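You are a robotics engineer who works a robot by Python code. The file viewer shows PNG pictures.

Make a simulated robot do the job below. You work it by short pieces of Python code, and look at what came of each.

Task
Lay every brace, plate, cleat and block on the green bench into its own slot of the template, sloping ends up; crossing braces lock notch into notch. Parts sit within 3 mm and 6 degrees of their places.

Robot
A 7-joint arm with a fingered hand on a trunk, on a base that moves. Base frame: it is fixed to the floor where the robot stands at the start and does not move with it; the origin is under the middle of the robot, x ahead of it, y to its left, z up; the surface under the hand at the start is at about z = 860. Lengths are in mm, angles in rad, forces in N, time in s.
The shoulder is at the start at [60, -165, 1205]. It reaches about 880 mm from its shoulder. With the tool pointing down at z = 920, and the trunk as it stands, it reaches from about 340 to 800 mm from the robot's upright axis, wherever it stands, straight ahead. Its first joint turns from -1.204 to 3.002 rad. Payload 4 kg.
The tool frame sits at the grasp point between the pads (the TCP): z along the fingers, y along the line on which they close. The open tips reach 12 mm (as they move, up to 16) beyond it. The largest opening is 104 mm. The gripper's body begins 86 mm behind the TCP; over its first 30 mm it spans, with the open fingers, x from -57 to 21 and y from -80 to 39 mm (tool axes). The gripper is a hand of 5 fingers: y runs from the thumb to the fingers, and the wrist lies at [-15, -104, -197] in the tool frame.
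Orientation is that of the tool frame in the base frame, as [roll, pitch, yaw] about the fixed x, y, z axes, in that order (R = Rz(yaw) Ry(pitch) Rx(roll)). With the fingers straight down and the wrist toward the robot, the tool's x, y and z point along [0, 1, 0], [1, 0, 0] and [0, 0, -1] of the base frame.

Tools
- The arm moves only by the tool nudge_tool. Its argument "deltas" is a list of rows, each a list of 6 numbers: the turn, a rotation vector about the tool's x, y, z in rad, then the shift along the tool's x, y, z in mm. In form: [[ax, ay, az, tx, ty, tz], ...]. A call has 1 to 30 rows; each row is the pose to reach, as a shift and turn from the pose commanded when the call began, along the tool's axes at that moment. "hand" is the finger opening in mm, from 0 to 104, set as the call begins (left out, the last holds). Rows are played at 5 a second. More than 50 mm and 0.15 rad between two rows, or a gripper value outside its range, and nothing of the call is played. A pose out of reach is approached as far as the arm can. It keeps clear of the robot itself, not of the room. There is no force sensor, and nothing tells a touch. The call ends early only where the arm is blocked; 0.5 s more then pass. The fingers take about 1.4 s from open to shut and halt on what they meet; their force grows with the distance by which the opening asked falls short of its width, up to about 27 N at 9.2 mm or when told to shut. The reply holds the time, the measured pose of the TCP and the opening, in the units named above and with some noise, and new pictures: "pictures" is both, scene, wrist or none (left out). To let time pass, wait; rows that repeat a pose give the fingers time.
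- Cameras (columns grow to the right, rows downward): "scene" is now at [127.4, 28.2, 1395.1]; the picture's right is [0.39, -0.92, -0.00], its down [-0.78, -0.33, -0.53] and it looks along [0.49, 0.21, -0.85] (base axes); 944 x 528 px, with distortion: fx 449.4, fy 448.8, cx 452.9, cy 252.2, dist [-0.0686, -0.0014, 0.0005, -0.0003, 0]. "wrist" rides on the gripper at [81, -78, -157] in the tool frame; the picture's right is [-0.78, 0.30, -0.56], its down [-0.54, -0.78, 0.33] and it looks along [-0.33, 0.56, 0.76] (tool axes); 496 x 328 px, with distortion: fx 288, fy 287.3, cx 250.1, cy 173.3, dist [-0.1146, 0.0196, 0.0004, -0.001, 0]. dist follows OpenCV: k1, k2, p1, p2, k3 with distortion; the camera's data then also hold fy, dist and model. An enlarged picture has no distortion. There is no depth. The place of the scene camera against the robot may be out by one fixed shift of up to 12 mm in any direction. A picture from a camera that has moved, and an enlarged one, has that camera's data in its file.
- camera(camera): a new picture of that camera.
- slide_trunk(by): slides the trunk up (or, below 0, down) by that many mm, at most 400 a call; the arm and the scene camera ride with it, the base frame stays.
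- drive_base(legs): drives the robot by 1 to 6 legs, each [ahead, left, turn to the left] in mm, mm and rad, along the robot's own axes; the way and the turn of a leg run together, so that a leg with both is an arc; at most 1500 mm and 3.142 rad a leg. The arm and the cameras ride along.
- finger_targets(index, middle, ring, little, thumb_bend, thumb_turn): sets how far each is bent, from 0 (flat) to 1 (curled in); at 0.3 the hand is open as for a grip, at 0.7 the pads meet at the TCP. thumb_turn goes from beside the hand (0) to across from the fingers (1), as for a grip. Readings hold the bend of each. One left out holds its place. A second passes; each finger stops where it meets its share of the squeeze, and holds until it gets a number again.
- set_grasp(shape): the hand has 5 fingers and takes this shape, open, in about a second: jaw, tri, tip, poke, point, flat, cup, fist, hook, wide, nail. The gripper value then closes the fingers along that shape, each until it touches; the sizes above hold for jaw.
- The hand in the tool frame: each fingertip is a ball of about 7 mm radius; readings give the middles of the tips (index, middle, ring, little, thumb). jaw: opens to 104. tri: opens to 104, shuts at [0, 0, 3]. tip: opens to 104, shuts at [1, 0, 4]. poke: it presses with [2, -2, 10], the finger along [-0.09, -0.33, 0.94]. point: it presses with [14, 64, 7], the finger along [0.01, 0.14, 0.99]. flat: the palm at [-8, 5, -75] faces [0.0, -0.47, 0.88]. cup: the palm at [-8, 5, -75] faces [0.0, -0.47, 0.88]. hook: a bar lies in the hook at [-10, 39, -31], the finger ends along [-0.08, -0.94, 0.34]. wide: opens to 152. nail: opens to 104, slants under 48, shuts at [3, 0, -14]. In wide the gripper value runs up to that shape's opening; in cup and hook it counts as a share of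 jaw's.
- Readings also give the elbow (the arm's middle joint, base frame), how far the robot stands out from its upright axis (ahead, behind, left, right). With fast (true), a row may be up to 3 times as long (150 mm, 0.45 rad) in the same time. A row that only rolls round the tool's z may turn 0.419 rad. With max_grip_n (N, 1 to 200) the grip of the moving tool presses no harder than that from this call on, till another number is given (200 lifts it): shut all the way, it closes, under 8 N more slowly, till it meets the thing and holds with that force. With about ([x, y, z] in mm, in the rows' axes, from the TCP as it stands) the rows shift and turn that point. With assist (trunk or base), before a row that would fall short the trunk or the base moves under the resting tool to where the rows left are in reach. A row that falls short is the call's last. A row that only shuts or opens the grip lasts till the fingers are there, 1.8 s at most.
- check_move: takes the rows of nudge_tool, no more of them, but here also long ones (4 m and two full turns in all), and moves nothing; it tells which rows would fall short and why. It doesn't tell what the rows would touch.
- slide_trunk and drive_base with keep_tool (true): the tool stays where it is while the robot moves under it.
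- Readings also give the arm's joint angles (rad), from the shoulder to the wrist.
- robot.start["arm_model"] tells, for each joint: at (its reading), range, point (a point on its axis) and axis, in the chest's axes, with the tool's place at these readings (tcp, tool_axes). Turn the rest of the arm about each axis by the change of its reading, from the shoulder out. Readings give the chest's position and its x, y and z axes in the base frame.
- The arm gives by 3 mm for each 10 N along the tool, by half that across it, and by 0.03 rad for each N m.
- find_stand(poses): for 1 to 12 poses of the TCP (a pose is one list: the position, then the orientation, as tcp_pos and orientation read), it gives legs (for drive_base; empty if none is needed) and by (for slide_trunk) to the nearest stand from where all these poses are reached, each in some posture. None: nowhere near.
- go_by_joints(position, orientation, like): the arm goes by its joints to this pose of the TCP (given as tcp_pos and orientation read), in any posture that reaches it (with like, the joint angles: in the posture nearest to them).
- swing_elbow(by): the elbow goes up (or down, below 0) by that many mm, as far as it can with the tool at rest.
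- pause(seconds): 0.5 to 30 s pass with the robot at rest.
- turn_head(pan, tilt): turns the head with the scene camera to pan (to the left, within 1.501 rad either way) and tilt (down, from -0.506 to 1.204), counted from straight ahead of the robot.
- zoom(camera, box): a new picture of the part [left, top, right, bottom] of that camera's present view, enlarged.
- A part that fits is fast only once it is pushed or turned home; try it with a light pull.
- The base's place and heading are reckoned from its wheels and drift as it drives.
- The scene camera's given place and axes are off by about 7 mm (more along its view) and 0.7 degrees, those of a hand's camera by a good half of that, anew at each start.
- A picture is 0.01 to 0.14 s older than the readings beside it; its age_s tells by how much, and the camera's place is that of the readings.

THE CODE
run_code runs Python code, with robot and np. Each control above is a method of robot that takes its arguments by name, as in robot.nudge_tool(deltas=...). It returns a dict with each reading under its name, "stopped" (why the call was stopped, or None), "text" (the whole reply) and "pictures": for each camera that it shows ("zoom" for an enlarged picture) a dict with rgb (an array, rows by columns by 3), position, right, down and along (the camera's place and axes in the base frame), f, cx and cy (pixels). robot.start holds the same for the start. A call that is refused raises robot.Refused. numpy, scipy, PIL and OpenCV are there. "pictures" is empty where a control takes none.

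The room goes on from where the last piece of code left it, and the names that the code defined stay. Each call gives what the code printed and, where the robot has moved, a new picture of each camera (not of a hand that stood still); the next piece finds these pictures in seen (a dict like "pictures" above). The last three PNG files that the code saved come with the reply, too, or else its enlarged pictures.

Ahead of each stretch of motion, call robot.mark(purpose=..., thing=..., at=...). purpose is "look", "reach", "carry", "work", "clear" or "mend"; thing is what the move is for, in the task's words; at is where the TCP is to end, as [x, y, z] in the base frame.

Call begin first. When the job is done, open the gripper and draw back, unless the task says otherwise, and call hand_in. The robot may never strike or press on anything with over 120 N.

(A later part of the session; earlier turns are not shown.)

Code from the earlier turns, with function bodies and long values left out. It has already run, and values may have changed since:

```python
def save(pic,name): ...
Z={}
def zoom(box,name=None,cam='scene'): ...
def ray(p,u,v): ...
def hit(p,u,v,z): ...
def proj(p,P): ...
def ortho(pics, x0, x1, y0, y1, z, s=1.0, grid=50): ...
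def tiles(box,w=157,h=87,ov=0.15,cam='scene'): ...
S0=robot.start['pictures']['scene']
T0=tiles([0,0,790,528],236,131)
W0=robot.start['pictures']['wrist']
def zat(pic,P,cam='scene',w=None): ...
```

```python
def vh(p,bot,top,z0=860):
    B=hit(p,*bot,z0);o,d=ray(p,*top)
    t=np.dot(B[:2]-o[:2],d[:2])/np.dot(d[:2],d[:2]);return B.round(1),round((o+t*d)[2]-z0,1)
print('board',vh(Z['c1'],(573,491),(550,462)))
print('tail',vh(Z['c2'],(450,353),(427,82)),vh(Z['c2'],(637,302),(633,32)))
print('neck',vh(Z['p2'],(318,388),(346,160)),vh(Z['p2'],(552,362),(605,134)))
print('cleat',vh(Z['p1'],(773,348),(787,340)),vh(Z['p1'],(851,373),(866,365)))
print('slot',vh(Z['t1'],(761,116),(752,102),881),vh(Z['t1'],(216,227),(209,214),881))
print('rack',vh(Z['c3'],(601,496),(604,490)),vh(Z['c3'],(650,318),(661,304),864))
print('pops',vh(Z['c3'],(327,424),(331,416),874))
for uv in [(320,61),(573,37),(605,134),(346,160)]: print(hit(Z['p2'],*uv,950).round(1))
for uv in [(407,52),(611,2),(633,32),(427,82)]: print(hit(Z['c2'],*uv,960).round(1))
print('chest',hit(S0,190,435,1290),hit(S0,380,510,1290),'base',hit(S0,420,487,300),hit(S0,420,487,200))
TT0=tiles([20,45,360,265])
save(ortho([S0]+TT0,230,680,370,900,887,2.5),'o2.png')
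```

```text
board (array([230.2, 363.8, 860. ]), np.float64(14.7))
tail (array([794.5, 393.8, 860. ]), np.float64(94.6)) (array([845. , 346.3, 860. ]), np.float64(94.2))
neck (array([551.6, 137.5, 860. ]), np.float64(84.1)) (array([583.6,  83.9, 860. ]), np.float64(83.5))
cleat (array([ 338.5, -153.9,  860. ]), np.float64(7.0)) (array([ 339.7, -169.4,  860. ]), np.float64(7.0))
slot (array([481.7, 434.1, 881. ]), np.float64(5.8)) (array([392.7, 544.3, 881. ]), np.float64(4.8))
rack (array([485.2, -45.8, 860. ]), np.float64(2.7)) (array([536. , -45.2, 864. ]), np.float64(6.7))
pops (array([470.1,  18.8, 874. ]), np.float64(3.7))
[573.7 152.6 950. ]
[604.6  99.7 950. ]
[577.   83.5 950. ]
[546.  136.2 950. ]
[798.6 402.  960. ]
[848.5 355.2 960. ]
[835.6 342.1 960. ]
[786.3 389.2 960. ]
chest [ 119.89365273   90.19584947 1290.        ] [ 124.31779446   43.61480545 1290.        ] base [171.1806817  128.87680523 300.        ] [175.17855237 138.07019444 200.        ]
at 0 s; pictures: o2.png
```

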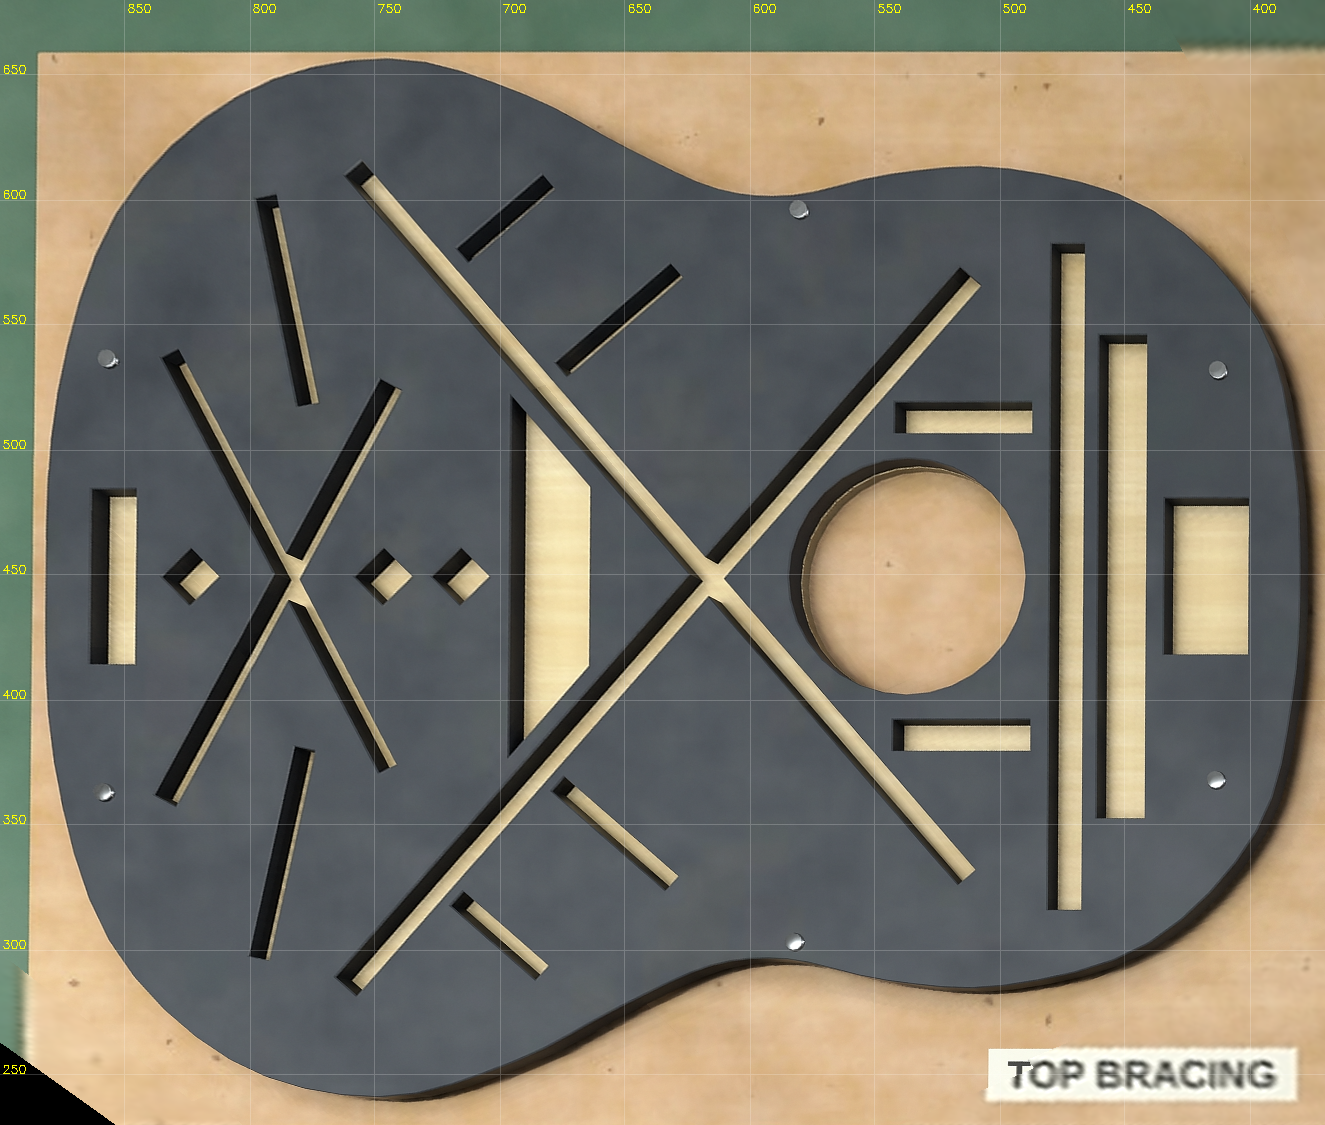

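```python
lib=r'''
import numpy as np, cv2
from PIL import Image
from scipy.spatial.transform import Rotation as Rot
from scipy.optimize import least_squares
from scipy.spatial import ConvexHull
from scipy.ndimage import map_coordinates, gaussian_filter1d
np.set_printoptions(precision=2,suppress=True,linewidth=170)
def mkT(R,t):
    T=np.eye(4);T[:3,:3]=R;T[:3,3]=t;return T
def se(v): return mkT(Rot.from_rotvec(v[:3]).as_matrix(),v[3:6])
def unse(T): return np.r_[Rot.from_matrix(T[:3,:3]).as_rotvec(),T[:3,3]]
inv=np.linalg.inv
def ap(T,P): return np.asarray(P,float)@T[:3,:3].T+T[:3,3]
def Rz(a): return Rot.from_rotvec([0,0,a]).as_matrix()
def T2(x,y,z,a): return mkT(Rz(a),[x,y,z])
def camT(p):
    R=np.stack([p['right'],p['down'],p['along']],1).astype(float)
    u,_,vt=np.linalg.svd(R);return mkT(u@vt,p['position'])
def tile(p):
    if p.get('dist') is not None:
        K=np.array([[p['f'],0,p['cx']],[0,p['fy'],p['cy']],[0,0,1]])
        h,w=p['rgb'].shape[:2];m=int(w*0.06)
        K2=np.array([[p['f'],0,p['cx']+m],[0,p['f'],p['cy']+m],[0,0,1]])
        mx,my=cv2.initUndistortRectifyMap(K,np.array(p['dist']),None,K2,(w+2*m,h+2*m),cv2.CV_32FC1)
        im=cv2.remap(np.ascontiguousarray(p['rgb']),mx,my,cv2.INTER_CUBIC)
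        ok=(mx>1)&(mx<w-2)&(my>1)&(my<h-2)
        return dict(im=im,f=p['f'],cx=K2[0,2],cy=K2[1,2],ok=ok)
    return dict(im=np.ascontiguousarray(p['rgb']),f=p['f'],cx=p['cx'],cy=p['cy'],ok=None)
class View:
    def __init__(s,cam,full,zs=()):
        s.cam=cam;s.full=full;s.G=camT(full);s.T=s.G.copy();s.tiles=[tile(full)]+[tile(z) for z in zs]
    def add(s,z): s.tiles.append(tile(z))
    def n(s,P,T=None):
        Q=ap(inv(s.T if T is None else T),P);return Q[...,:2]/Q[...,2:3],Q[...,2]
    def pick(s,xy,marg):
        # best tile per point; marg in normalised units
        best=np.full(len(xy),-1);sc=np.zeros(len(xy))
        for i,t in enumerate(s.tiles):
            h,w=t['im'].shape[:2];u=xy[:,0]*t['f']+t['cx'];v=xy[:,1]*t['f']+t['cy']
            e=np.minimum(np.minimum(u,w-1-u),np.minimum(v,h-1-v))
            ok=e>marg*t['f']+1
            if t['ok'] is not None:
                ok&=t['ok'][np.clip(v,0,h-1).astype(int),np.clip(u,0,w-1).astype(int)]
            q=np.where(ok,t['f']*(1+0.2*np.minimum(e,100)/100),0)
            m=q>sc;best[m]=i;sc[m]=q[m]
        return best
    def render(s,xy):
        sh=xy.shape[:-1];xy=xy.reshape(-1,2);b=s.pick(xy,0.0);out=np.zeros((len(xy),3),np.uint8)
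        for i in np.unique(b):
            if i<0: continue
            t=s.tiles[i];m=b==i
            c=[xy[m,1]*t['f']+t['cy'],xy[m,0]*t['f']+t['cx']]
            for k in range(3): out[m,k]=map_coordinates(t['im'][...,k],c,order=1)
        return out.reshape(*sh,3)
    def ortho(s,x0,x1,y0,y1,z,sc=2.0):
        H=int((x1-x0)*sc);W=int((y1-y0)*sc)
        XX,YY=np.meshgrid(x1-(np.arange(H)+.5)/sc,y1-(np.arange(W)+.5)/sc,indexing='ij')
        xy,d=s.n(np.stack([XX,YY,np.full_like(XX,z)],-1));xy[d<1]=99
        return s.render(xy)
    def hit(s,xy,z):
        d=np.c_[np.atleast_2d(xy),np.ones(len(np.atleast_2d(xy)))]@s.T[:3,:3].T;o=s.T[:3,3]
        return o+d*((z-o[2])/d[:,2])[:,None]
    def crop(s,P,half,W=900,H=600,segs=(),pts=()):
        c,d=s.n(np.array(P,float));f=W/2/(half/d)
        U,V=np.meshgrid((np.arange(W)-W/2)/f+c[0],(np.arange(H)-H/2)/f+c[1])
        im=s.render(np.stack([U,V],-1)).copy()
        px=lambda xy:np.clip(((xy-c)*f+[W/2,H/2])*16,-1e7,1e7).round().astype(int)
        for S,col in segs:
            for a,b in S:
                xy,dd=s.n(np.array([a,b]))
                if dd.min()<5: continue
                q=px(xy);cv2.line(im,tuple(map(int,q[0])),tuple(map(int,q[1])),col,1,cv2.LINE_AA,4)
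        for xy,col in pts:
            for q in px(np.atleast_2d(xy)): cv2.circle(im,tuple(map(int,q)),24,col,-1,cv2.LINE_AA,4)
        s.last=(c,f,W,H)
        return im
    def uncrop(s,u,v):
        c,f,W,H=s.last;return np.array([(u-W/2)/f+c[0],(v-H/2)/f+c[1]])
def profiles(v,xy,nrm,rng):
    # xy,nrm normalised; rng (N,) normalised half range. returns list per tile
    b=v.pick(xy,rng+0.002);out=[]
    for i in np.unique(b):
        if i<0: continue
        t=v.tiles[i];idx=np.where(b==i)[0];f=t['f']
        k=np.maximum(rng[idx]*f,1.5);K=int(np.ceil(k.max()))+5
        ss=np.arange(-K,K+.01,.5);n=nrm[idx];tg=np.c_[-n[:,1],n[:,0]]
        c=xy[idx]*f+[t['cx'],t['cy']]
        pr=np.zeros((len(idx),len(ss),3))
        for a in (-2,-1,0,1,2):
            q=c[:,None]+n[:,None]*ss[None,:,None]+tg[:,None]*a
            for ch in range(3): pr[...,ch]+=map_coordinates(t['im'][...,ch],[q[...,1],q[...,0]],order=1,mode='nearest',output=float)/5
        out.append((idx,ss,pr,k,f))
    return out
def peak(g,ss,k):
    g=np.where(np.abs(ss)[None]<=k[:,None]+.5,g,-1e3)
    j=np.clip(g.argmax(1),1,len(ss)-2);r=np.arange(len(j))
    a,b,c=g[r,j-1],g[r,j],g[r,j+1];ok=(a>-999)&(c>-999)
    off=np.clip(0.5*(a-c)/np.minimum(a-2*b+c,-1e-9),-1,1)
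    return ss[j]+off*.5,b,ok,j
def imnormal(v,P,Tg,In):
    xy,d=v.n(P);t=v.n(P+Tg*.5)[0]-xy;t/=np.linalg.norm(t,axis=1,keepdims=True)+1e-12
    n=np.c_[-t[:,1],t[:,0]];sg=np.sign(((v.n(P+In*.5)[0]-xy)*n).sum(1))
    return xy,d,n*sg[:,None]
def rect(cx,cy,a,L,W):
    c,s=np.cos(a),np.sin(a)
    return np.array([[cx+c*x-s*y,cy+s*x+c*y] for x,y in [(-L/2,-W/2),(L/2,-W/2),(L/2,W/2),(-L/2,W/2)]])
def inpoly(poly,Q,m=0):
    ok=np.ones(len(Q),bool)
    for a,b in zip(poly,np.roll(poly,-1,0)):
        t=(b-a)/np.linalg.norm(b-a);ok&=((Q[:,:2]-a)@np.array([-t[1],t[0]]))>-m
    return ok
def lineres(T,A,B,xy):
    # signed distance (normalised) of xy from the image of line A-B
    Ti=inv(T);a=ap(Ti,A);b=ap(Ti,B);l=np.cross(a,b);l/=np.linalg.norm(l[:,:2],axis=1,keepdims=True)
    return l[:,0]*xy[:,0]+l[:,1]*xy[:,1]+l[:,2]
def sv(im,name): Image.fromarray(im).save(name)
'''
open('lib1.py','w').write(lib);exec(lib)
V0=View('scene',S0,T0+TT0+[Z[k] for k in ['t1','t2','t3','p1','p2','p3','c1','c2','c3']])
print(set(tuple(np.r_[p['position'],p['along']]) for p in T0+TT0))
ZT=883.0;DEP=5.0
def o2w(c,r):
    P=np.array([680-r/2.5,900-c/2.5,887.]);o=V0.G[:3,3];return (o+(P-o)*(ZT-o[2])/(887-o[2]))[:2]
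def ends(a,b,w):
    a=o2w(*a);b=o2w(*b);c=(a+b)/2;d=b-a;return [c[0],c[1],np.arctan2(d[1],d[0]),np.linalg.norm(d),w]
SL=dict(XA=ends((967,877),(354,169),9.5),XB=ends((346,986),(972,276),9.5),
 xa=ends((387,768),(170,353),8.5),xb=ends((166,800),(392,384),8.5),
 tr=ends((1064,910),(1068,243),13.4),pop=ends((1120,818),(1123,335),19.5),neck=ends((1206,654),(1207,498),34),tail=ends((113,664),(114,489),18.4),
 shN=ends((1030,734),(892,735),12.7),shF=ends((1032,418),(894,418),12.7),
 f1N=ends((673,883),(558,783),7),f1F=ends((562,370),(677,269),7),f2N=ends((543,971),(457,897),7),f2F=ends((462,256),(548,181),7),
 lN=ends((259,959),(305,748),8.5),lF=ends((309,404),(266,196),8.5))
for k,(c,r) in dict(c1=(461,576),c2=(384,576),c3=(191,576)).items(): SL[k]=[*o2w(c,r),np.pi/4,16,16]
BR=np.array([o2w(508,759),o2w(589,666),o2w(590,486),o2w(511,394)])
def polys(SL,BR):
    d={k:rect(*v) for k,v in SL.items()};d['br']=BR;return d
def tsamples(PL,step=2.0,skip=()):
    rows=[]
    for k,poly in PL.items():
        if k in skip: continue
        for i,(a,b) in enumerate(zip(poly,np.roll(poly,-1,0))):
            L=np.linalg.norm(b-a);t=(b-a)/L;n=max(3,int((L-2.4)/step))
            Q=a+t*np.linspace(1.4,L-1.4,n)[:,None]
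            ok=np.ones(n,bool)
            for k2,p2 in PL.items():
                if k2!=k: ok&=~inpoly(p2,Q,2.0)
            rows+=[(k,i,*q,*t) for q in Q[ok]]
    return rows
def tmeasure(v,PL,rows,rng):
    P=np.array([[r[2],r[3],ZT] for r in rows]);Tg=np.array([[r[4],r[5],0] for r in rows]);In=np.c_[-Tg[:,1],Tg[:,0],Tg[:,2]]
    o=v.T[:3,3];d=P-o;fl=P+d*(DEP/-d[:,2])[:,None]
    facing=(d*In).sum(1)<0;wall=np.abs((d*In).sum(1)/d[:,2])*DEP
    keys=np.array([r[0] for r in rows]);seefloor=np.zeros(len(P),bool)
    for k in PL:
        m=keys==k
        if m.any(): seefloor[m]=inpoly(PL[k],fl[m]+In[m]*0.8,-0.3)
    pol=np.where(facing,-1,1);use=np.where(facing,wall>1.2,seefloor)
    xy,dep,n=imnormal(v,P,Tg,In);use&=dep>20
    out=np.zeros_like(xy);good=np.zeros(len(P),bool);ff=np.ones(len(P))
    for idx,ss,pr,k,f in profiles(v,xy,n,rng/np.maximum(dep,20)):
        L=pr.mean(2);g=gaussian_filter1d(L,1.6,axis=1,order=1)*2*pol[idx][:,None]
        s,st,ok,j=peak(g,ss,k);r=np.arange(len(j))
        oc=pr[r,np.maximum(j-7,0)]
        grey=(oc[:,0]<oc[:,2]+8)&(oc.mean(1)>25)&(oc.mean(1)<140)&(oc[:,1]<oc[:,2]+10)
        out[idx]=xy[idx]+n[idx]*(s/f)[:,None];ff[idx]=f
        good[idx]=ok&grey&(st>np.where(pol[idx]>0,12,3))
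    return out,good&use,ff,pol
for it,rng in enumerate([1.6,1.0,0.8]):
    PL=polys(SL,BR);rows=tsamples(PL);xy,good,ff,pol=tmeasure(V0,PL,rows,rng)
    H=V0.hit(xy,ZT)[:,:2];keys=np.array([r[0] for r in rows]);ei=np.array([r[1] for r in rows])
    for k in PL:
        m=good&(keys==k)
        def res(p):
            poly=p.reshape(4,2) if k=='br' else rect(*p)
            a=poly[ei[m]];b=np.roll(poly,-1,0)[ei[m]];t=b-a;t/=np.linalg.norm(t,axis=1,keepdims=True)
            return np.r_[(H[m]-a)[:,0]*t[:,1]-(H[m]-a)[:,1]*t[:,0],(p-p0)*0.02]
        p0=BR.ravel().copy() if k=='br' else np.array(SL[k]);r=least_squares(res,p0,loss='soft_l1',f_scale=0.1)
        if k=='br': BR=r.x.reshape(4,2)
        else: SL[k]=list(r.x)
        if it==2: print(k,np.round(r.x,2),round(np.degrees(r.x[2]),2),np.bincount(ei[m],minlength=4),np.std(r.fun).round(3))
def psegs(PL,z=None): return [(np.r_[a,ZT if z is None else z],np.r_[b,ZT if z is None else z]) for p in PL.values() for a,b in zip(p,np.roll(p,-1,0))]
sv(V0.crop([450,640,ZT],230,1400,1000,pts=[(xy[good],(255,0,0))]),'a.png')
```

```text
{(np.float64(127.4), np.float64(28.2), np.float64(1395.1), np.float64(0.4901), np.float64(0.2104), np.float64(-0.8459))}
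XA [473.4  640.82   0.71 377.75   9.6 ] 40.86 [176   3 179   2] 0.042
XB [430.02 641.14  -0.72 381.57  11.33] -41.31 [180   0 182   4] 0.045
xa [458.15 794.29   0.48 189.14   7.63] 27.68 [82  3 85  1] 0.029
xb [445.79 794.98  -0.5  190.96   8.79] -28.52 [ 0  0 87  3] 0.039
tr [451.81 476.91  -0.01 268.34  13.44] -0.33 [130   5 132   3] 0.023
pop [451.94 454.53  -0.01 194.79  19.28] -0.33 [94  8 96  6] 0.028
neck [452.14 420.48  -0.01  63.14  33.86] -0.41 [28 15 30 13] 0.114
tail [452.15 861.14  -0.01  70.85  18.06] -0.57 [32  7 34  4] 0.073
shN [388.2  519.15   1.57  55.3   12.98] 90.03 [26  5 24  4] 0.07
shF [515.97 518.35   1.57  55.26  12.48] 90.07 [26  5 24  3] 0.031
f1N [348.04 658.97   0.85  60.8    8.16] 48.88 [26  3 29  2] 0.091
f1F [555.51 657.31  -0.86  61.79   7.05] -49.3 [ 0  0 29  3] 0.054
f2N [306.91 705.49   0.85  45.35   8.21] 48.79 [18  3 21  2] 0.124
f2F [596.42 703.01  -0.86  45.85   6.97] -49.29 [ 0  0 21  3] 0.018
lN [340.23 793.04  -0.21  87.06   8.43] -12.31 [ 0  0 42  0] 0.022
lF [563.17 791.05   0.2   85.68   8.5 ] 11.41 [38  3 41  1] 0.018
c1 [451.87 721.13   0.77  16.07  16.72] 44.0 [3 7 6 6] 0.116
c2 [451.9  752.18   0.78  16.06  16.44] 44.64 [3 7 6 6] 0.145
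c3 [451.98 829.99   0.76  15.97  16.63] 43.52 [3 7 6 5] 0.09
br [378.89 701.91 415.93 669.42 487.97 668.89 524.89 700.72] 23831.24 [18 34 18 71] 0.193
at 0 s; pictures: a.png
```

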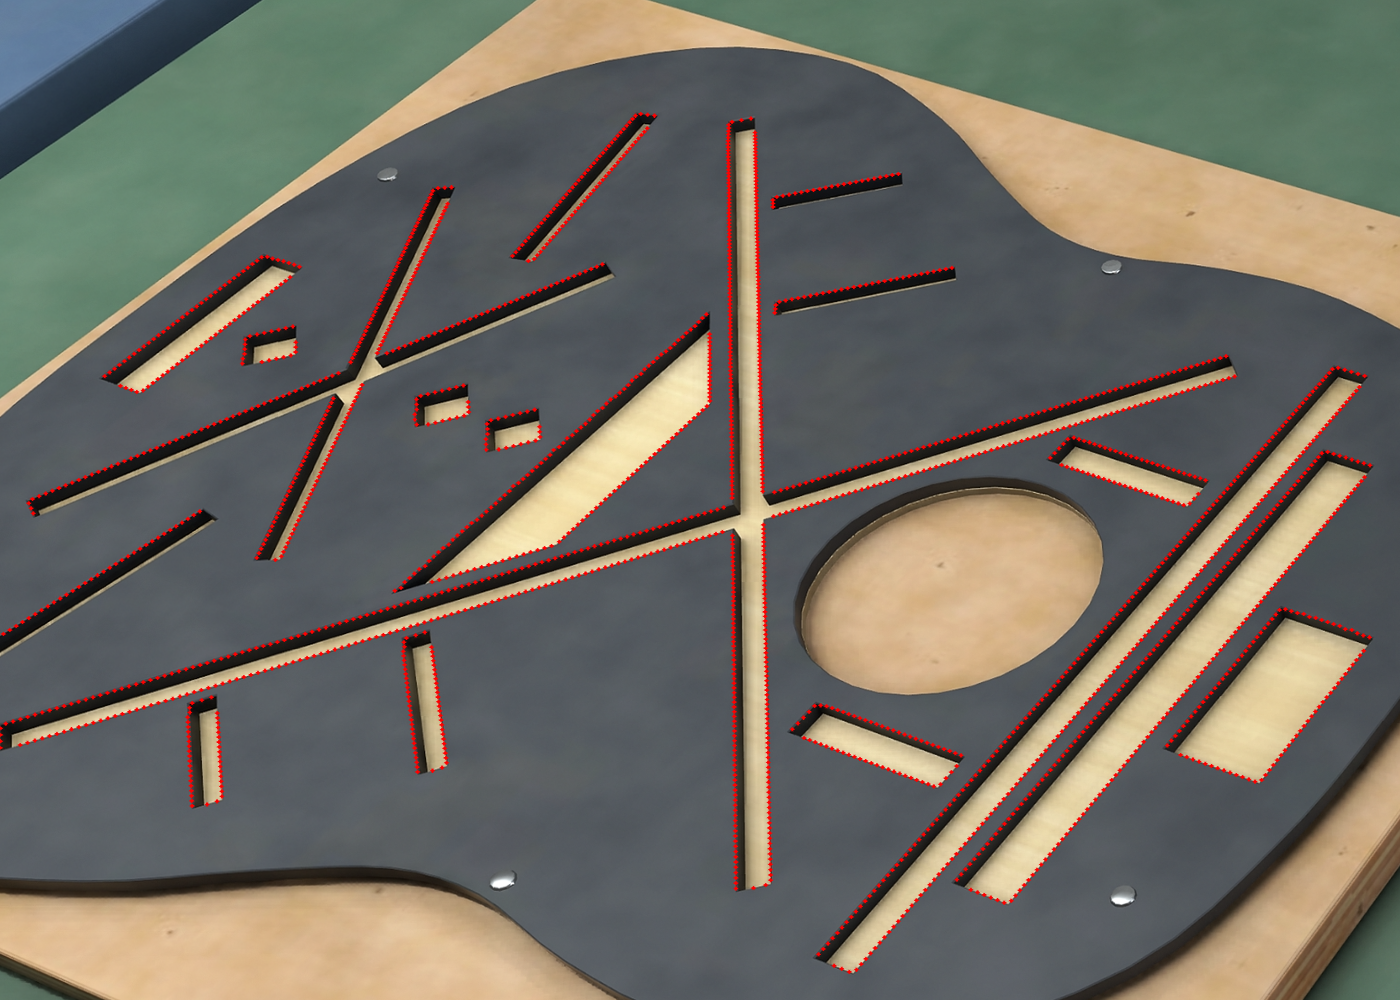

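```python
a=V0.crop([452,622,ZT],22,700,500);b=V0.crop([345,655,ZT],28,700,500);c=V0.crop([452,790,ZT],22,700,500);d=V0.crop([335,520,ZT],18,700,500)
im=np.vstack([np.hstack([a,b]),np.hstack([c,d])]);sv((255*(im/255.)**0.6).astype(np.uint8),'a.png')
```

```text
at 0 s; pictures: a.png
```

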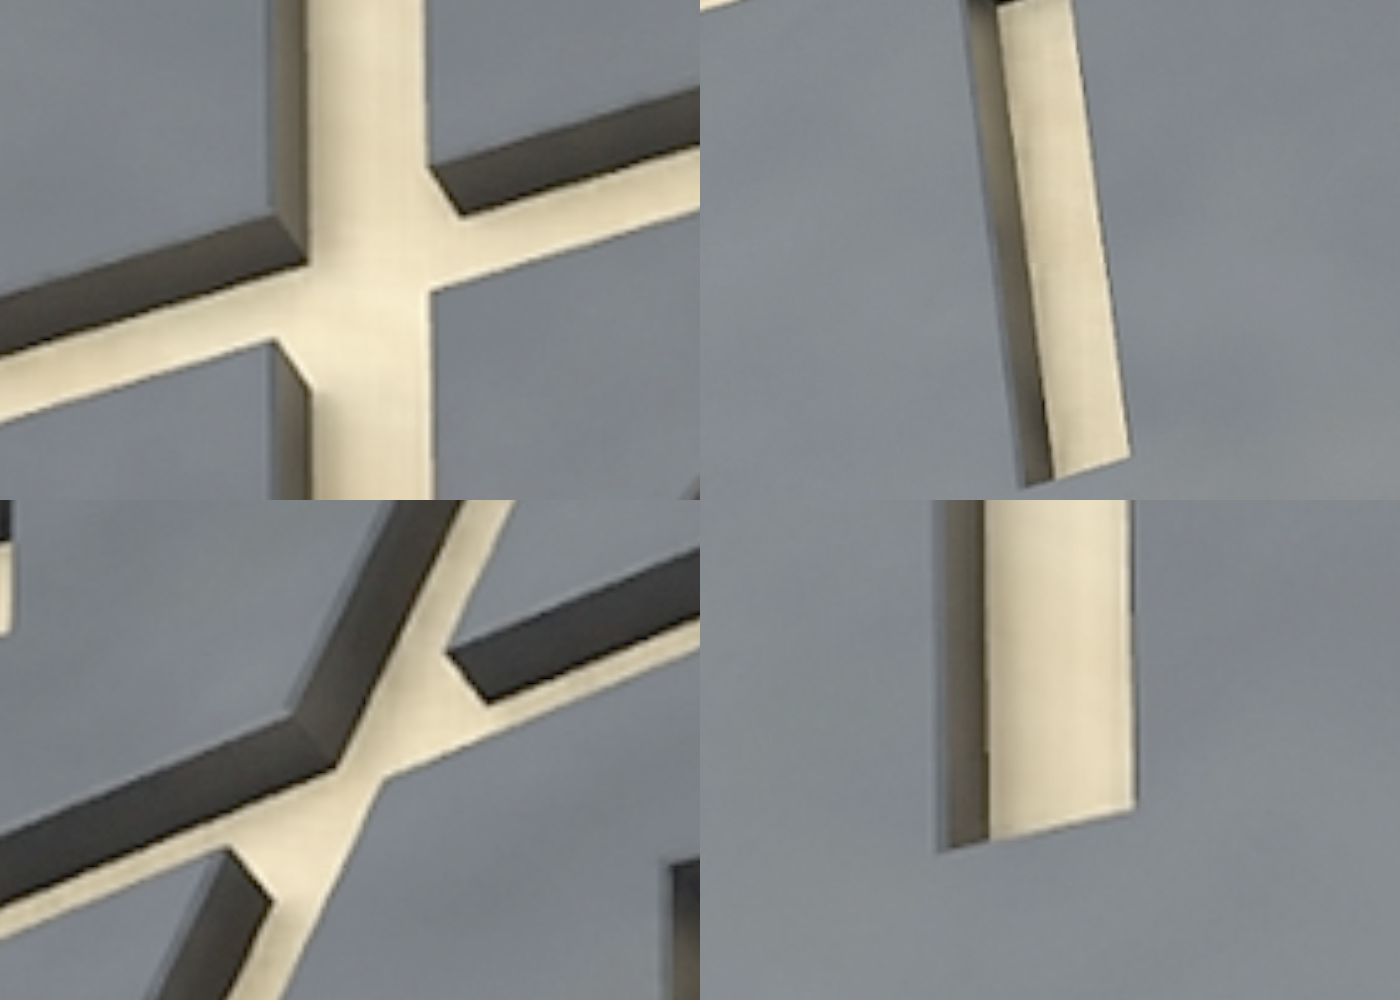

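```python
lib=r'''
XC,YC,ZT=452.0,622.0,883.0
def build(tp):
    S={}
    a,off,L,W=tp['X'];S['XA']=[XC+off*np.cos(a),YC+off*np.sin(a),a,L,W];S['XB']=[XC-off*np.cos(a),YC+off*np.sin(a),-a,L,W]
    a,off,L,W,y=tp['x'];S['xa']=[XC+off*np.cos(a),y+off*np.sin(a),a,L,W];S['xb']=[XC-off*np.cos(a),y+off*np.sin(a),-a,L,W]
    for k in ['tr','pop','neck','tail']: y,L,W=tp[k];S[k]=[XC,y,0,L,W]
    dx,y,L,W=tp['sh'];S['shF']=[XC+dx,y,np.pi/2,L,W];S['shN']=[XC-dx,y,np.pi/2,L,W]
    for k in ['f1','f2','l']:
        dx,y,a,L,W=tp[k];S[k+'F']=[XC+dx,y,a,L,W];S[k+'N']=[XC-dx,y,-a,L,W]
    for i in range(3): S['c%d'%(i+1)]=[XC,tp['c'][i],np.pi/4,tp['c'][3],tp['c'][3]]
    PL={k:rect(*v) for k,v in S.items()}
    a,b,y0,y1=tp['br'];PL['br']=np.array([[XC-a,y1],[XC-b,y0],[XC+b,y0],[XC+a,y1]])
    return S,PL
def tsamp(PL,step=2.0,skip=()):
    K=[];E=[];F=[]
    for k,poly in PL.items():
        if k in skip: continue
        for i,(a,b) in enumerate(zip(poly,np.roll(poly,-1,0))):
            L=np.linalg.norm(b-a);n=max(4,int((L-2.4)/step));fr=np.linspace(1.2,L-1.2,n)/L
            Q=a+(b-a)*fr[:,None];ok=np.ones(n,bool)
            for k2,p2 in PL.items():
                if k2!=k: ok&=~inpoly(p2,Q,1.5)
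            K+=[k]*ok.sum();E+=[i]*ok.sum();F+=list(fr[ok])
    return np.array(K),np.array(E),np.array(F)
def tgeom(PL,K,E,F,typ,g):
    names=list(PL);arr=np.array([PL[k] for k in names]);ki=np.array([names.index(k) for k in K]) if K.dtype.kind in 'US' else K
    a=arr[ki,E];b=arr[ki,(E+1)%4];t=b-a;Q=a+t*F[:,None];t=t/np.linalg.norm(t,axis=1,keepdims=True)
    Tg=np.c_[t,np.zeros(len(t))];In=np.c_[-t[:,1],t[:,0],np.zeros(len(t))];D,ch,cv=g
    P=np.c_[Q,np.full(len(Q),ZT)]
    if typ is not None:
        P[typ==0,2]-=D;P[typ==1,2]-=cv;P[typ==2]-=In[typ==2]*ch
    return P,Tg,In,ki
def tmeas(v,rng,skip=(),step=2.0,occ=None):
    K,E,F=tsamp(PL,step,skip);g=tp['g'];P,Tg,In,ki=tgeom(PL,K,E,F,None,g)
    o=v.T[:3,3];d=P-o;q=(d*In).sum(1)/-d[:,2]
    typ=np.where(q<0,0,np.where(q<g[1]/g[2],1,2));P,Tg,In,ki=tgeom(PL,K,E,F,typ,g)
    d=P-o;use=np.zeros(len(P),bool)
    Pi=P+In*0.3;di=Pi-o
    zz=np.where(typ==0,ZT-g[2]*0.5,ZT-g[0]);X=Pi+di*((zz-Pi[:,2])/di[:,2])[:,None]
    for k in set(K):
        m=K==k;poly=PL[k];ok=np.ones(m.sum(),bool)
        for i,(a,b) in enumerate(zip(poly,np.roll(poly,-1,0))):
            t=(b-a)/np.linalg.norm(b-a);ok&=(((X[m,:2]-a)@np.array([-t[1],t[0]]))>1.0)|(E[m]==i)
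        use[m]=ok
    xy,dep,n=imnormal(v,P,Tg,In);use&=dep>20
    if occ is not None: use&=~occ(v,xy)
    out=np.zeros_like(xy);good=np.zeros(len(P),bool);ff=np.ones(len(P));iu=np.where(use)[0]
    for idx,ss,pr,k,f in profiles(v,xy[iu],n[iu],rng/dep[iu]):
        idx=iu[idx];L=pr.mean(2);gr=gaussian_filter1d(L,1.6,axis=1,order=1)*2
        s,st,ok,j=peak(gr,ss,k);r=np.arange(len(j))
        oc=pr[r,np.maximum(j-5,0)];ic=pr[r,np.minimum(j+5,len(ss)-1)]
        col=(ic[:,0]>ic[:,2]+12)&(oc.mean(1)<0.62*ic.mean(1))&(oc[:,0]<oc[:,2]+30)
        out[idx]=xy[idx]+n[idx]*(s/f)[:,None];ff[idx]=f;good[idx]=ok&col&(st>10)
    m=good
    return dict(K=ki[m],E=E[m],F=F[m],typ=typ[m],xy=out[m],f=ff[m],P=P[m],Tg=Tg[m],dep=dep[m],ntot=int(use.sum()))
def wt(M): return 1/np.sqrt((0.25/M['f'])**2+(0.05/M['dep'])**2)
def tres(T,M,P=None,Tg=None):
    if P is None: P,Tg=M['P'],M['Tg']
    return lineres(T,P,P+Tg*5,M['xy'])*wt(M)
def fsegs(z=None,keys=None):
    return [(np.r_[a,ZT if z is None else z],np.r_[b,ZT if z is None else z]) for k,p in PL.items() if keys is None or k in keys for a,b in zip(p,np.roll(p,-1,0))]
def pack(d): return np.concatenate([np.array(v,float) for v in d.values()])
def unpack(x,d):
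    o={};i=0
    for k,v in d.items(): o[k]=np.array(x[i:i+len(v)]);i+=len(v)
    return o
'''
open('lib2.py','w').write(lib);exec(lib)
tp=dict(X=[0.717,28.8,378.5,9.6],x=[0.49,7,189,7.6,791.3],tr=[476.9,267.5,12.5],pop=[454.5,194,18.5],neck=[420.5,62.5,33],tail=[861.1,70,17],
 sh=[63.9,518.7,54.5,11.8],f1=[103.7,658.1,-0.857,60.5,7.4],f2=[144.7,704.2,-0.857,45,7.4],l=[111.5,792,0.207,85.5,7.6],c=[721.1,752.2,830,15.5],br=[72,36,669.5,701],g=[5,0.8,0.8])
V0.T=V0.G.copy()
for rng in [2.0,1.5,1.0,0.8]:
    SL,PL=build(tp);M=tmeas(V0,rng);x0=pack(tp);Tb=V0.T.copy()
    def res(x):
        t=unpack(x[6:],tp);S_,P_=build(t);P,Tg,In,_=tgeom(P_,M['K'],M['E'],M['F'],M['typ'],t['g']);T=Tb@se(x[:6])
        return np.r_[tres(T,M,P,Tg),(T[2,3]-V0.G[2,3])*100,(x[6:]-x0)*0.5]
    r=least_squares(res,np.r_[np.zeros(6),x0],loss='soft_l1',x_scale='jac');tp=unpack(r.x[6:],tp);V0.T=Tb@se(r.x[:6])
    print(len(M['xy']),M['ntot'],np.median(abs(r.fun)),r.fun.std())
SL,PL=build(tp)
for k,v in tp.items(): print(k,v.round(3))
print(np.degrees([tp['X'][0],tp['x'][0],tp['f1'][2],tp['f2'][2],tp['l'][2]]))
d=V0.T@inv(V0.G);print(np.degrees(unse(d)[:3]),V0.T[:3,3]-V0.G[:3,3])
for i,k in enumerate(PL):
    print(k,[ (round(float(np.mean((r.fun[:len(M['K'])]/wt(M)*M['dep'])[(M['K']==i)&(M['E']==e)])),2) if ((M['K']==i)&(M['E']==e)).any() else None) for e in range(4)])
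```

```text
1942 1968 0.22391728203704597 1.03802721601188
1551 1610 0.17471256951358183 0.8046339528925248
1543 1554 0.2138755402959099 1.2096521573316656
1553 1607 0.17473503085932238 0.7622667027178479
X [  0.72  29.94 389.44   9.23]
x [  0.49   7.24 189.27   2.87 796.38]
tr [473.14 274.9   13.71]
pop [450.2  199.45  19.7 ]
neck [415.31  64.33  34.62]
tail [867.65  72.34  20.01]
sh [ 65.6  516.07  56.65  12.67]
f1 [106.3  659.16  -0.86  62.44   7.73]
f2 [148.44 706.66  -0.86  46.57   7.73]
l [111.1  795.75   0.21  85.5    5.01]
c [724.   756.04 836.13  16.7 ]
br [ 74.47  36.91 670.67 703.31]
g [12.47 11.53  8.02]
[ 41.15  28.11 -49.18 -49.16  11.87]
[ 0.24 -0.23  0.14] [ -8.1  -16.52  -0.  ]
XA [-0.0, 0.0, 0.0, 0.0]
XB [0.01, None, None, None]
xa [None, None, None, None]
xb [None, None, None, None]
tr [-0.0, -0.05, 0.0, 0.03]
pop [-0.0, 0.0, 0.0, -0.0]
neck [0.0, 0.01, 0.0, -0.01]
tail [0.0, 0.1, 0.0, -0.03]
shF [-0.0, -0.02, 0.0, 0.01]
shN [-0.0, 0.02, 0.0, -0.01]
f1F [None, None, None, None]
f1N [0.0, 0.0, 0.0, 0.0]
f2F [None, None, None, None]
f2N [0.0, 0.0, 0.0, 0.0]
lF [-0.0, None, None, None]
lN [None, None, None, None]
c1 [0.03, -0.05, 0.04, -0.24]
c2 [-0.01, -0.04, 0.0, -0.04]
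c3 [-0.01, 0.03, 0.03, 0.36]
br [-0.59, -0.0, 0.06, 0.0]
at 0 s; pictures: none, as the robot has not moved
```

```python
tp=dict(X=[0.717,28.8,378.5,9.6],x=[0.49,7,189,7.6,791.3],tr=[476.9,267.5,12.5],pop=[454.5,194,18.5],neck=[420.5,62.5,33],tail=[861.1,70,17],
 sh=[63.9,518.7,54.5,11.8],f1=[103.7,658.1,-0.857,60.5,7.4],f2=[144.7,704.2,-0.857,45,7.4],l=[111.5,792,0.207,85.5,7.6],c=[721.1,752.2,830,15.5],br=[72,36,669.5,701],g=[5,0.8,0.8])
V0.T=V0.G.copy()
for rng in [2.0,1.5,1.0,0.8]:
    SL,PL=build(tp);M=tmeas(V0,rng);x0=pack(tp);Tb=V0.T.copy()
    def res(x):
        t=unpack(x[6:],tp);S_,P_=build(t);P,Tg,In,_=tgeom(P_,M['K'],M['E'],M['F'],M['typ'],t['g']);T=Tb@se(x[:6])
        return np.r_[tres(T,M,P,Tg),(T[2,3]-V0.G[2,3])*1000,(x[6:]-x0)*0.5,(t['g'][1]-0.8)*1e4,(t['g'][2]-0.8)*1e4]
    r=least_squares(res,np.r_[np.zeros(6),x0],loss='soft_l1',x_scale='jac');tp=unpack(r.x[6:],tp);V0.T=Tb@se(r.x[:6])
    print(len(M['xy']),M['ntot'],np.median(abs(r.fun)),r.fun.std())
SL,PL=build(tp)
for k,v in tp.items(): print(k,v.round(3))
print(np.degrees([tp['X'][0],tp['x'][0],tp['f1'][2],tp['f2'][2],tp['l'][2]]))
d=V0.T@inv(V0.G);print(np.degrees(unse(d)[:3]),V0.T[:3,3]-V0.G[:3,3])
for i,k in enumerate(PL):
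    print(k,[ (round(float(np.mean((r.fun[:len(M['K'])]/wt(M)*M['dep'])[(M['K']==i)&(M['E']==e)])),2) if ((M['K']==i)&(M['E']==e)).any() else None) for e in range(4)])
sv(V0.crop([450,740,ZT],110,1400,900,segs=[(fsegs(),(0,255,0))],pts=[(M['xy'],(255,0,0))]),'a.png')
```

```text
1942 1968 0.21547512461437904 1.2558568826436787
2173 2354 0.27535556893596685 1.6166415185626226
2162 2354 0.2664733253947795 1.4853283463191604
2154 2354 0.2647633851508839 1.4073801587297643
X [  0.72  29.01 379.1    7.68]
x [  0.49   7.03 188.03   4.66 793.55]
tr [475.52 268.23  10.82]
pop [452.93 194.19  16.84]
neck [418.57  61.28  31.73]
tail [864.6   69.3   13.72]
sh [ 64.43 517.71  52.84  10.69]
f1 [104.54 658.6   -0.86  57.88   6.14]
f2 [146.02 705.42  -0.86  42.22   5.79]
l [111.29 794.09   0.21  85.57   4.68]
c [722.76 754.26 833.02  14.36]
br [ 69.86  37.18 671.73 700.17]
g [2.15 0.8  0.8 ]
[ 41.2   28.17 -49.23 -49.22  11.94]
[ 0.29 -0.18  0.18] [-1.58 -7.25  0.  ]
XA [0.0, 0.0, 0.01, -0.0]
XB [0.0, None, -0.01, None]
xa [-0.06, -0.0, -0.07, None]
xb [0.26, None, 0.18, None]
tr [-0.0, -0.28, 0.0, 0.33]
pop [-0.0, -0.17, 0.0, 0.12]
neck [0.0, 0.05, 0.0, -0.04]
tail [0.0, -0.0, -0.0, 0.0]
shF [-0.11, -0.02, -0.33, 0.01]
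shN [0.12, 0.02, 0.07, -0.01]
f1F [None, None, None, None]
f1N [0.0, 0.0, 0.0, 0.0]
f2F [None, None, None, None]
f2N [0.0, 0.0, 0.0, -0.0]
lF [0.01, 0.0, 0.06, None]
lN [-0.36, None, -0.06, None]
c1 [0.54, -0.81, 0.1, -0.5]
c2 [0.37, -0.82, 0.05, -0.54]
c3 [0.06, -0.76, 0.06, -0.69]
br [-0.74, -0.0, 0.08, 0.0]
at 0 s; pictures: a.png
```

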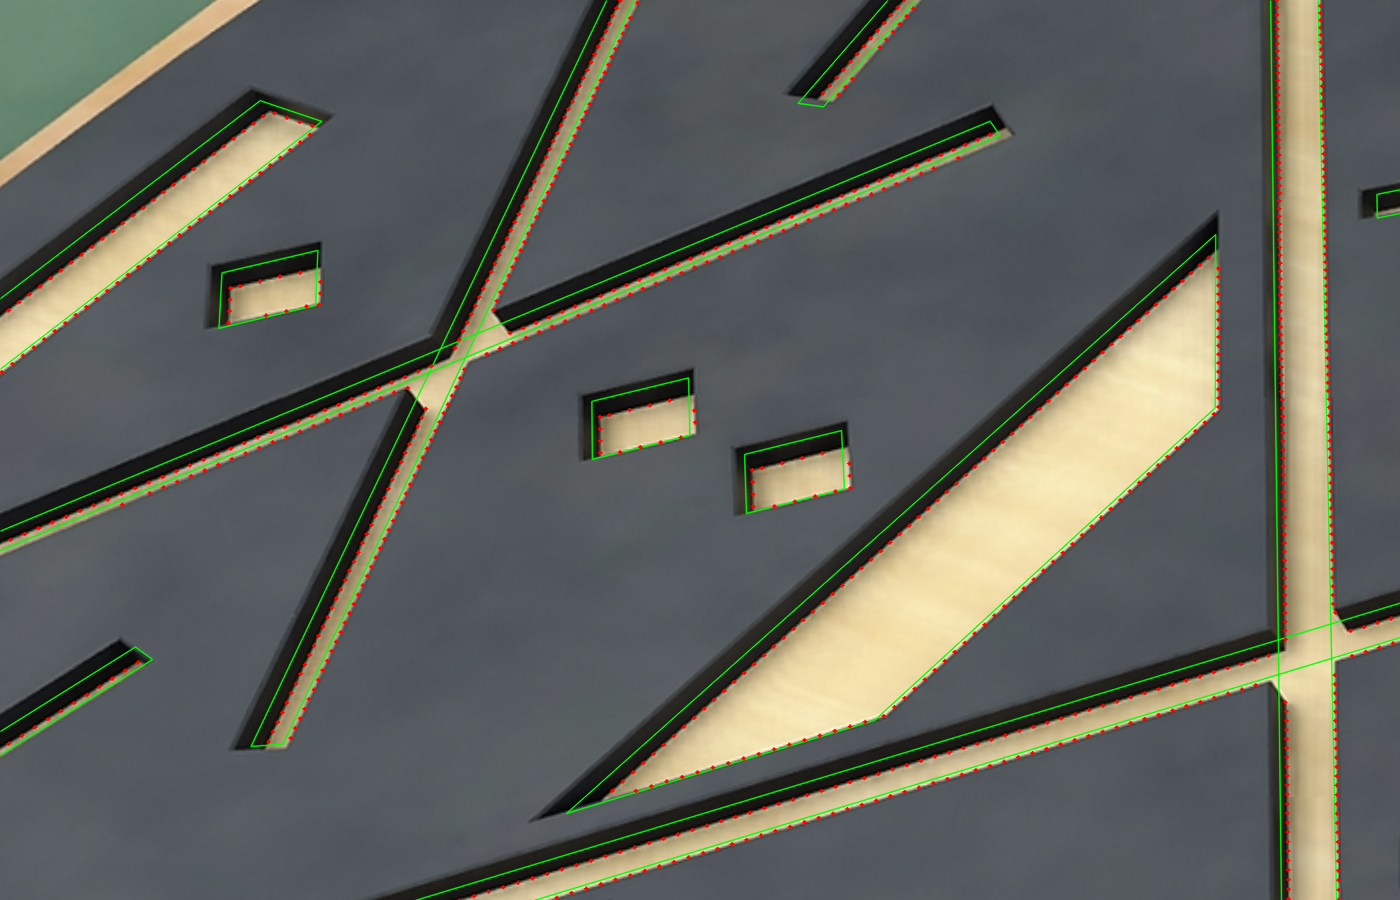

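```python
for P in [(755,400,865),(830,-40,865),(735,20,868),(735,-120,868),(730,160,865),(640,-90,865),(520,-140,865),(400,40,865),(410,-50,865),(345,260,865),(360,180,865),(500,240,865),(660,240,865),(780,240,865),(250,180,865),(238,-110,865),(640,10,870)]:
    V0.add(zat(S0,P))
WZ=tiles([0,0,290,328],124,82,cam='wrist')
VW0=View('wrist',W0,WZ)
V0.T=V0.G.copy()
ims=[V0.crop(P,h,470,330) for P,h in [((753,420,862),42),((733,326,862),32),((826,-8,862),32),((855,-78,862),36),((625,-80,862),42),((505,-160,862),62),((690,-103,862),20),((665,240,868),30),((352,225,864),25)]]
sv(np.vstack([np.hstack(ims[i:i+3]) for i in (0,3,6)]),'a.png')
sv(VW0.ortho(380,900,-230,300,860,2.0),'b.png')
```

```text
at 0 s; pictures: a.png, b.png
```

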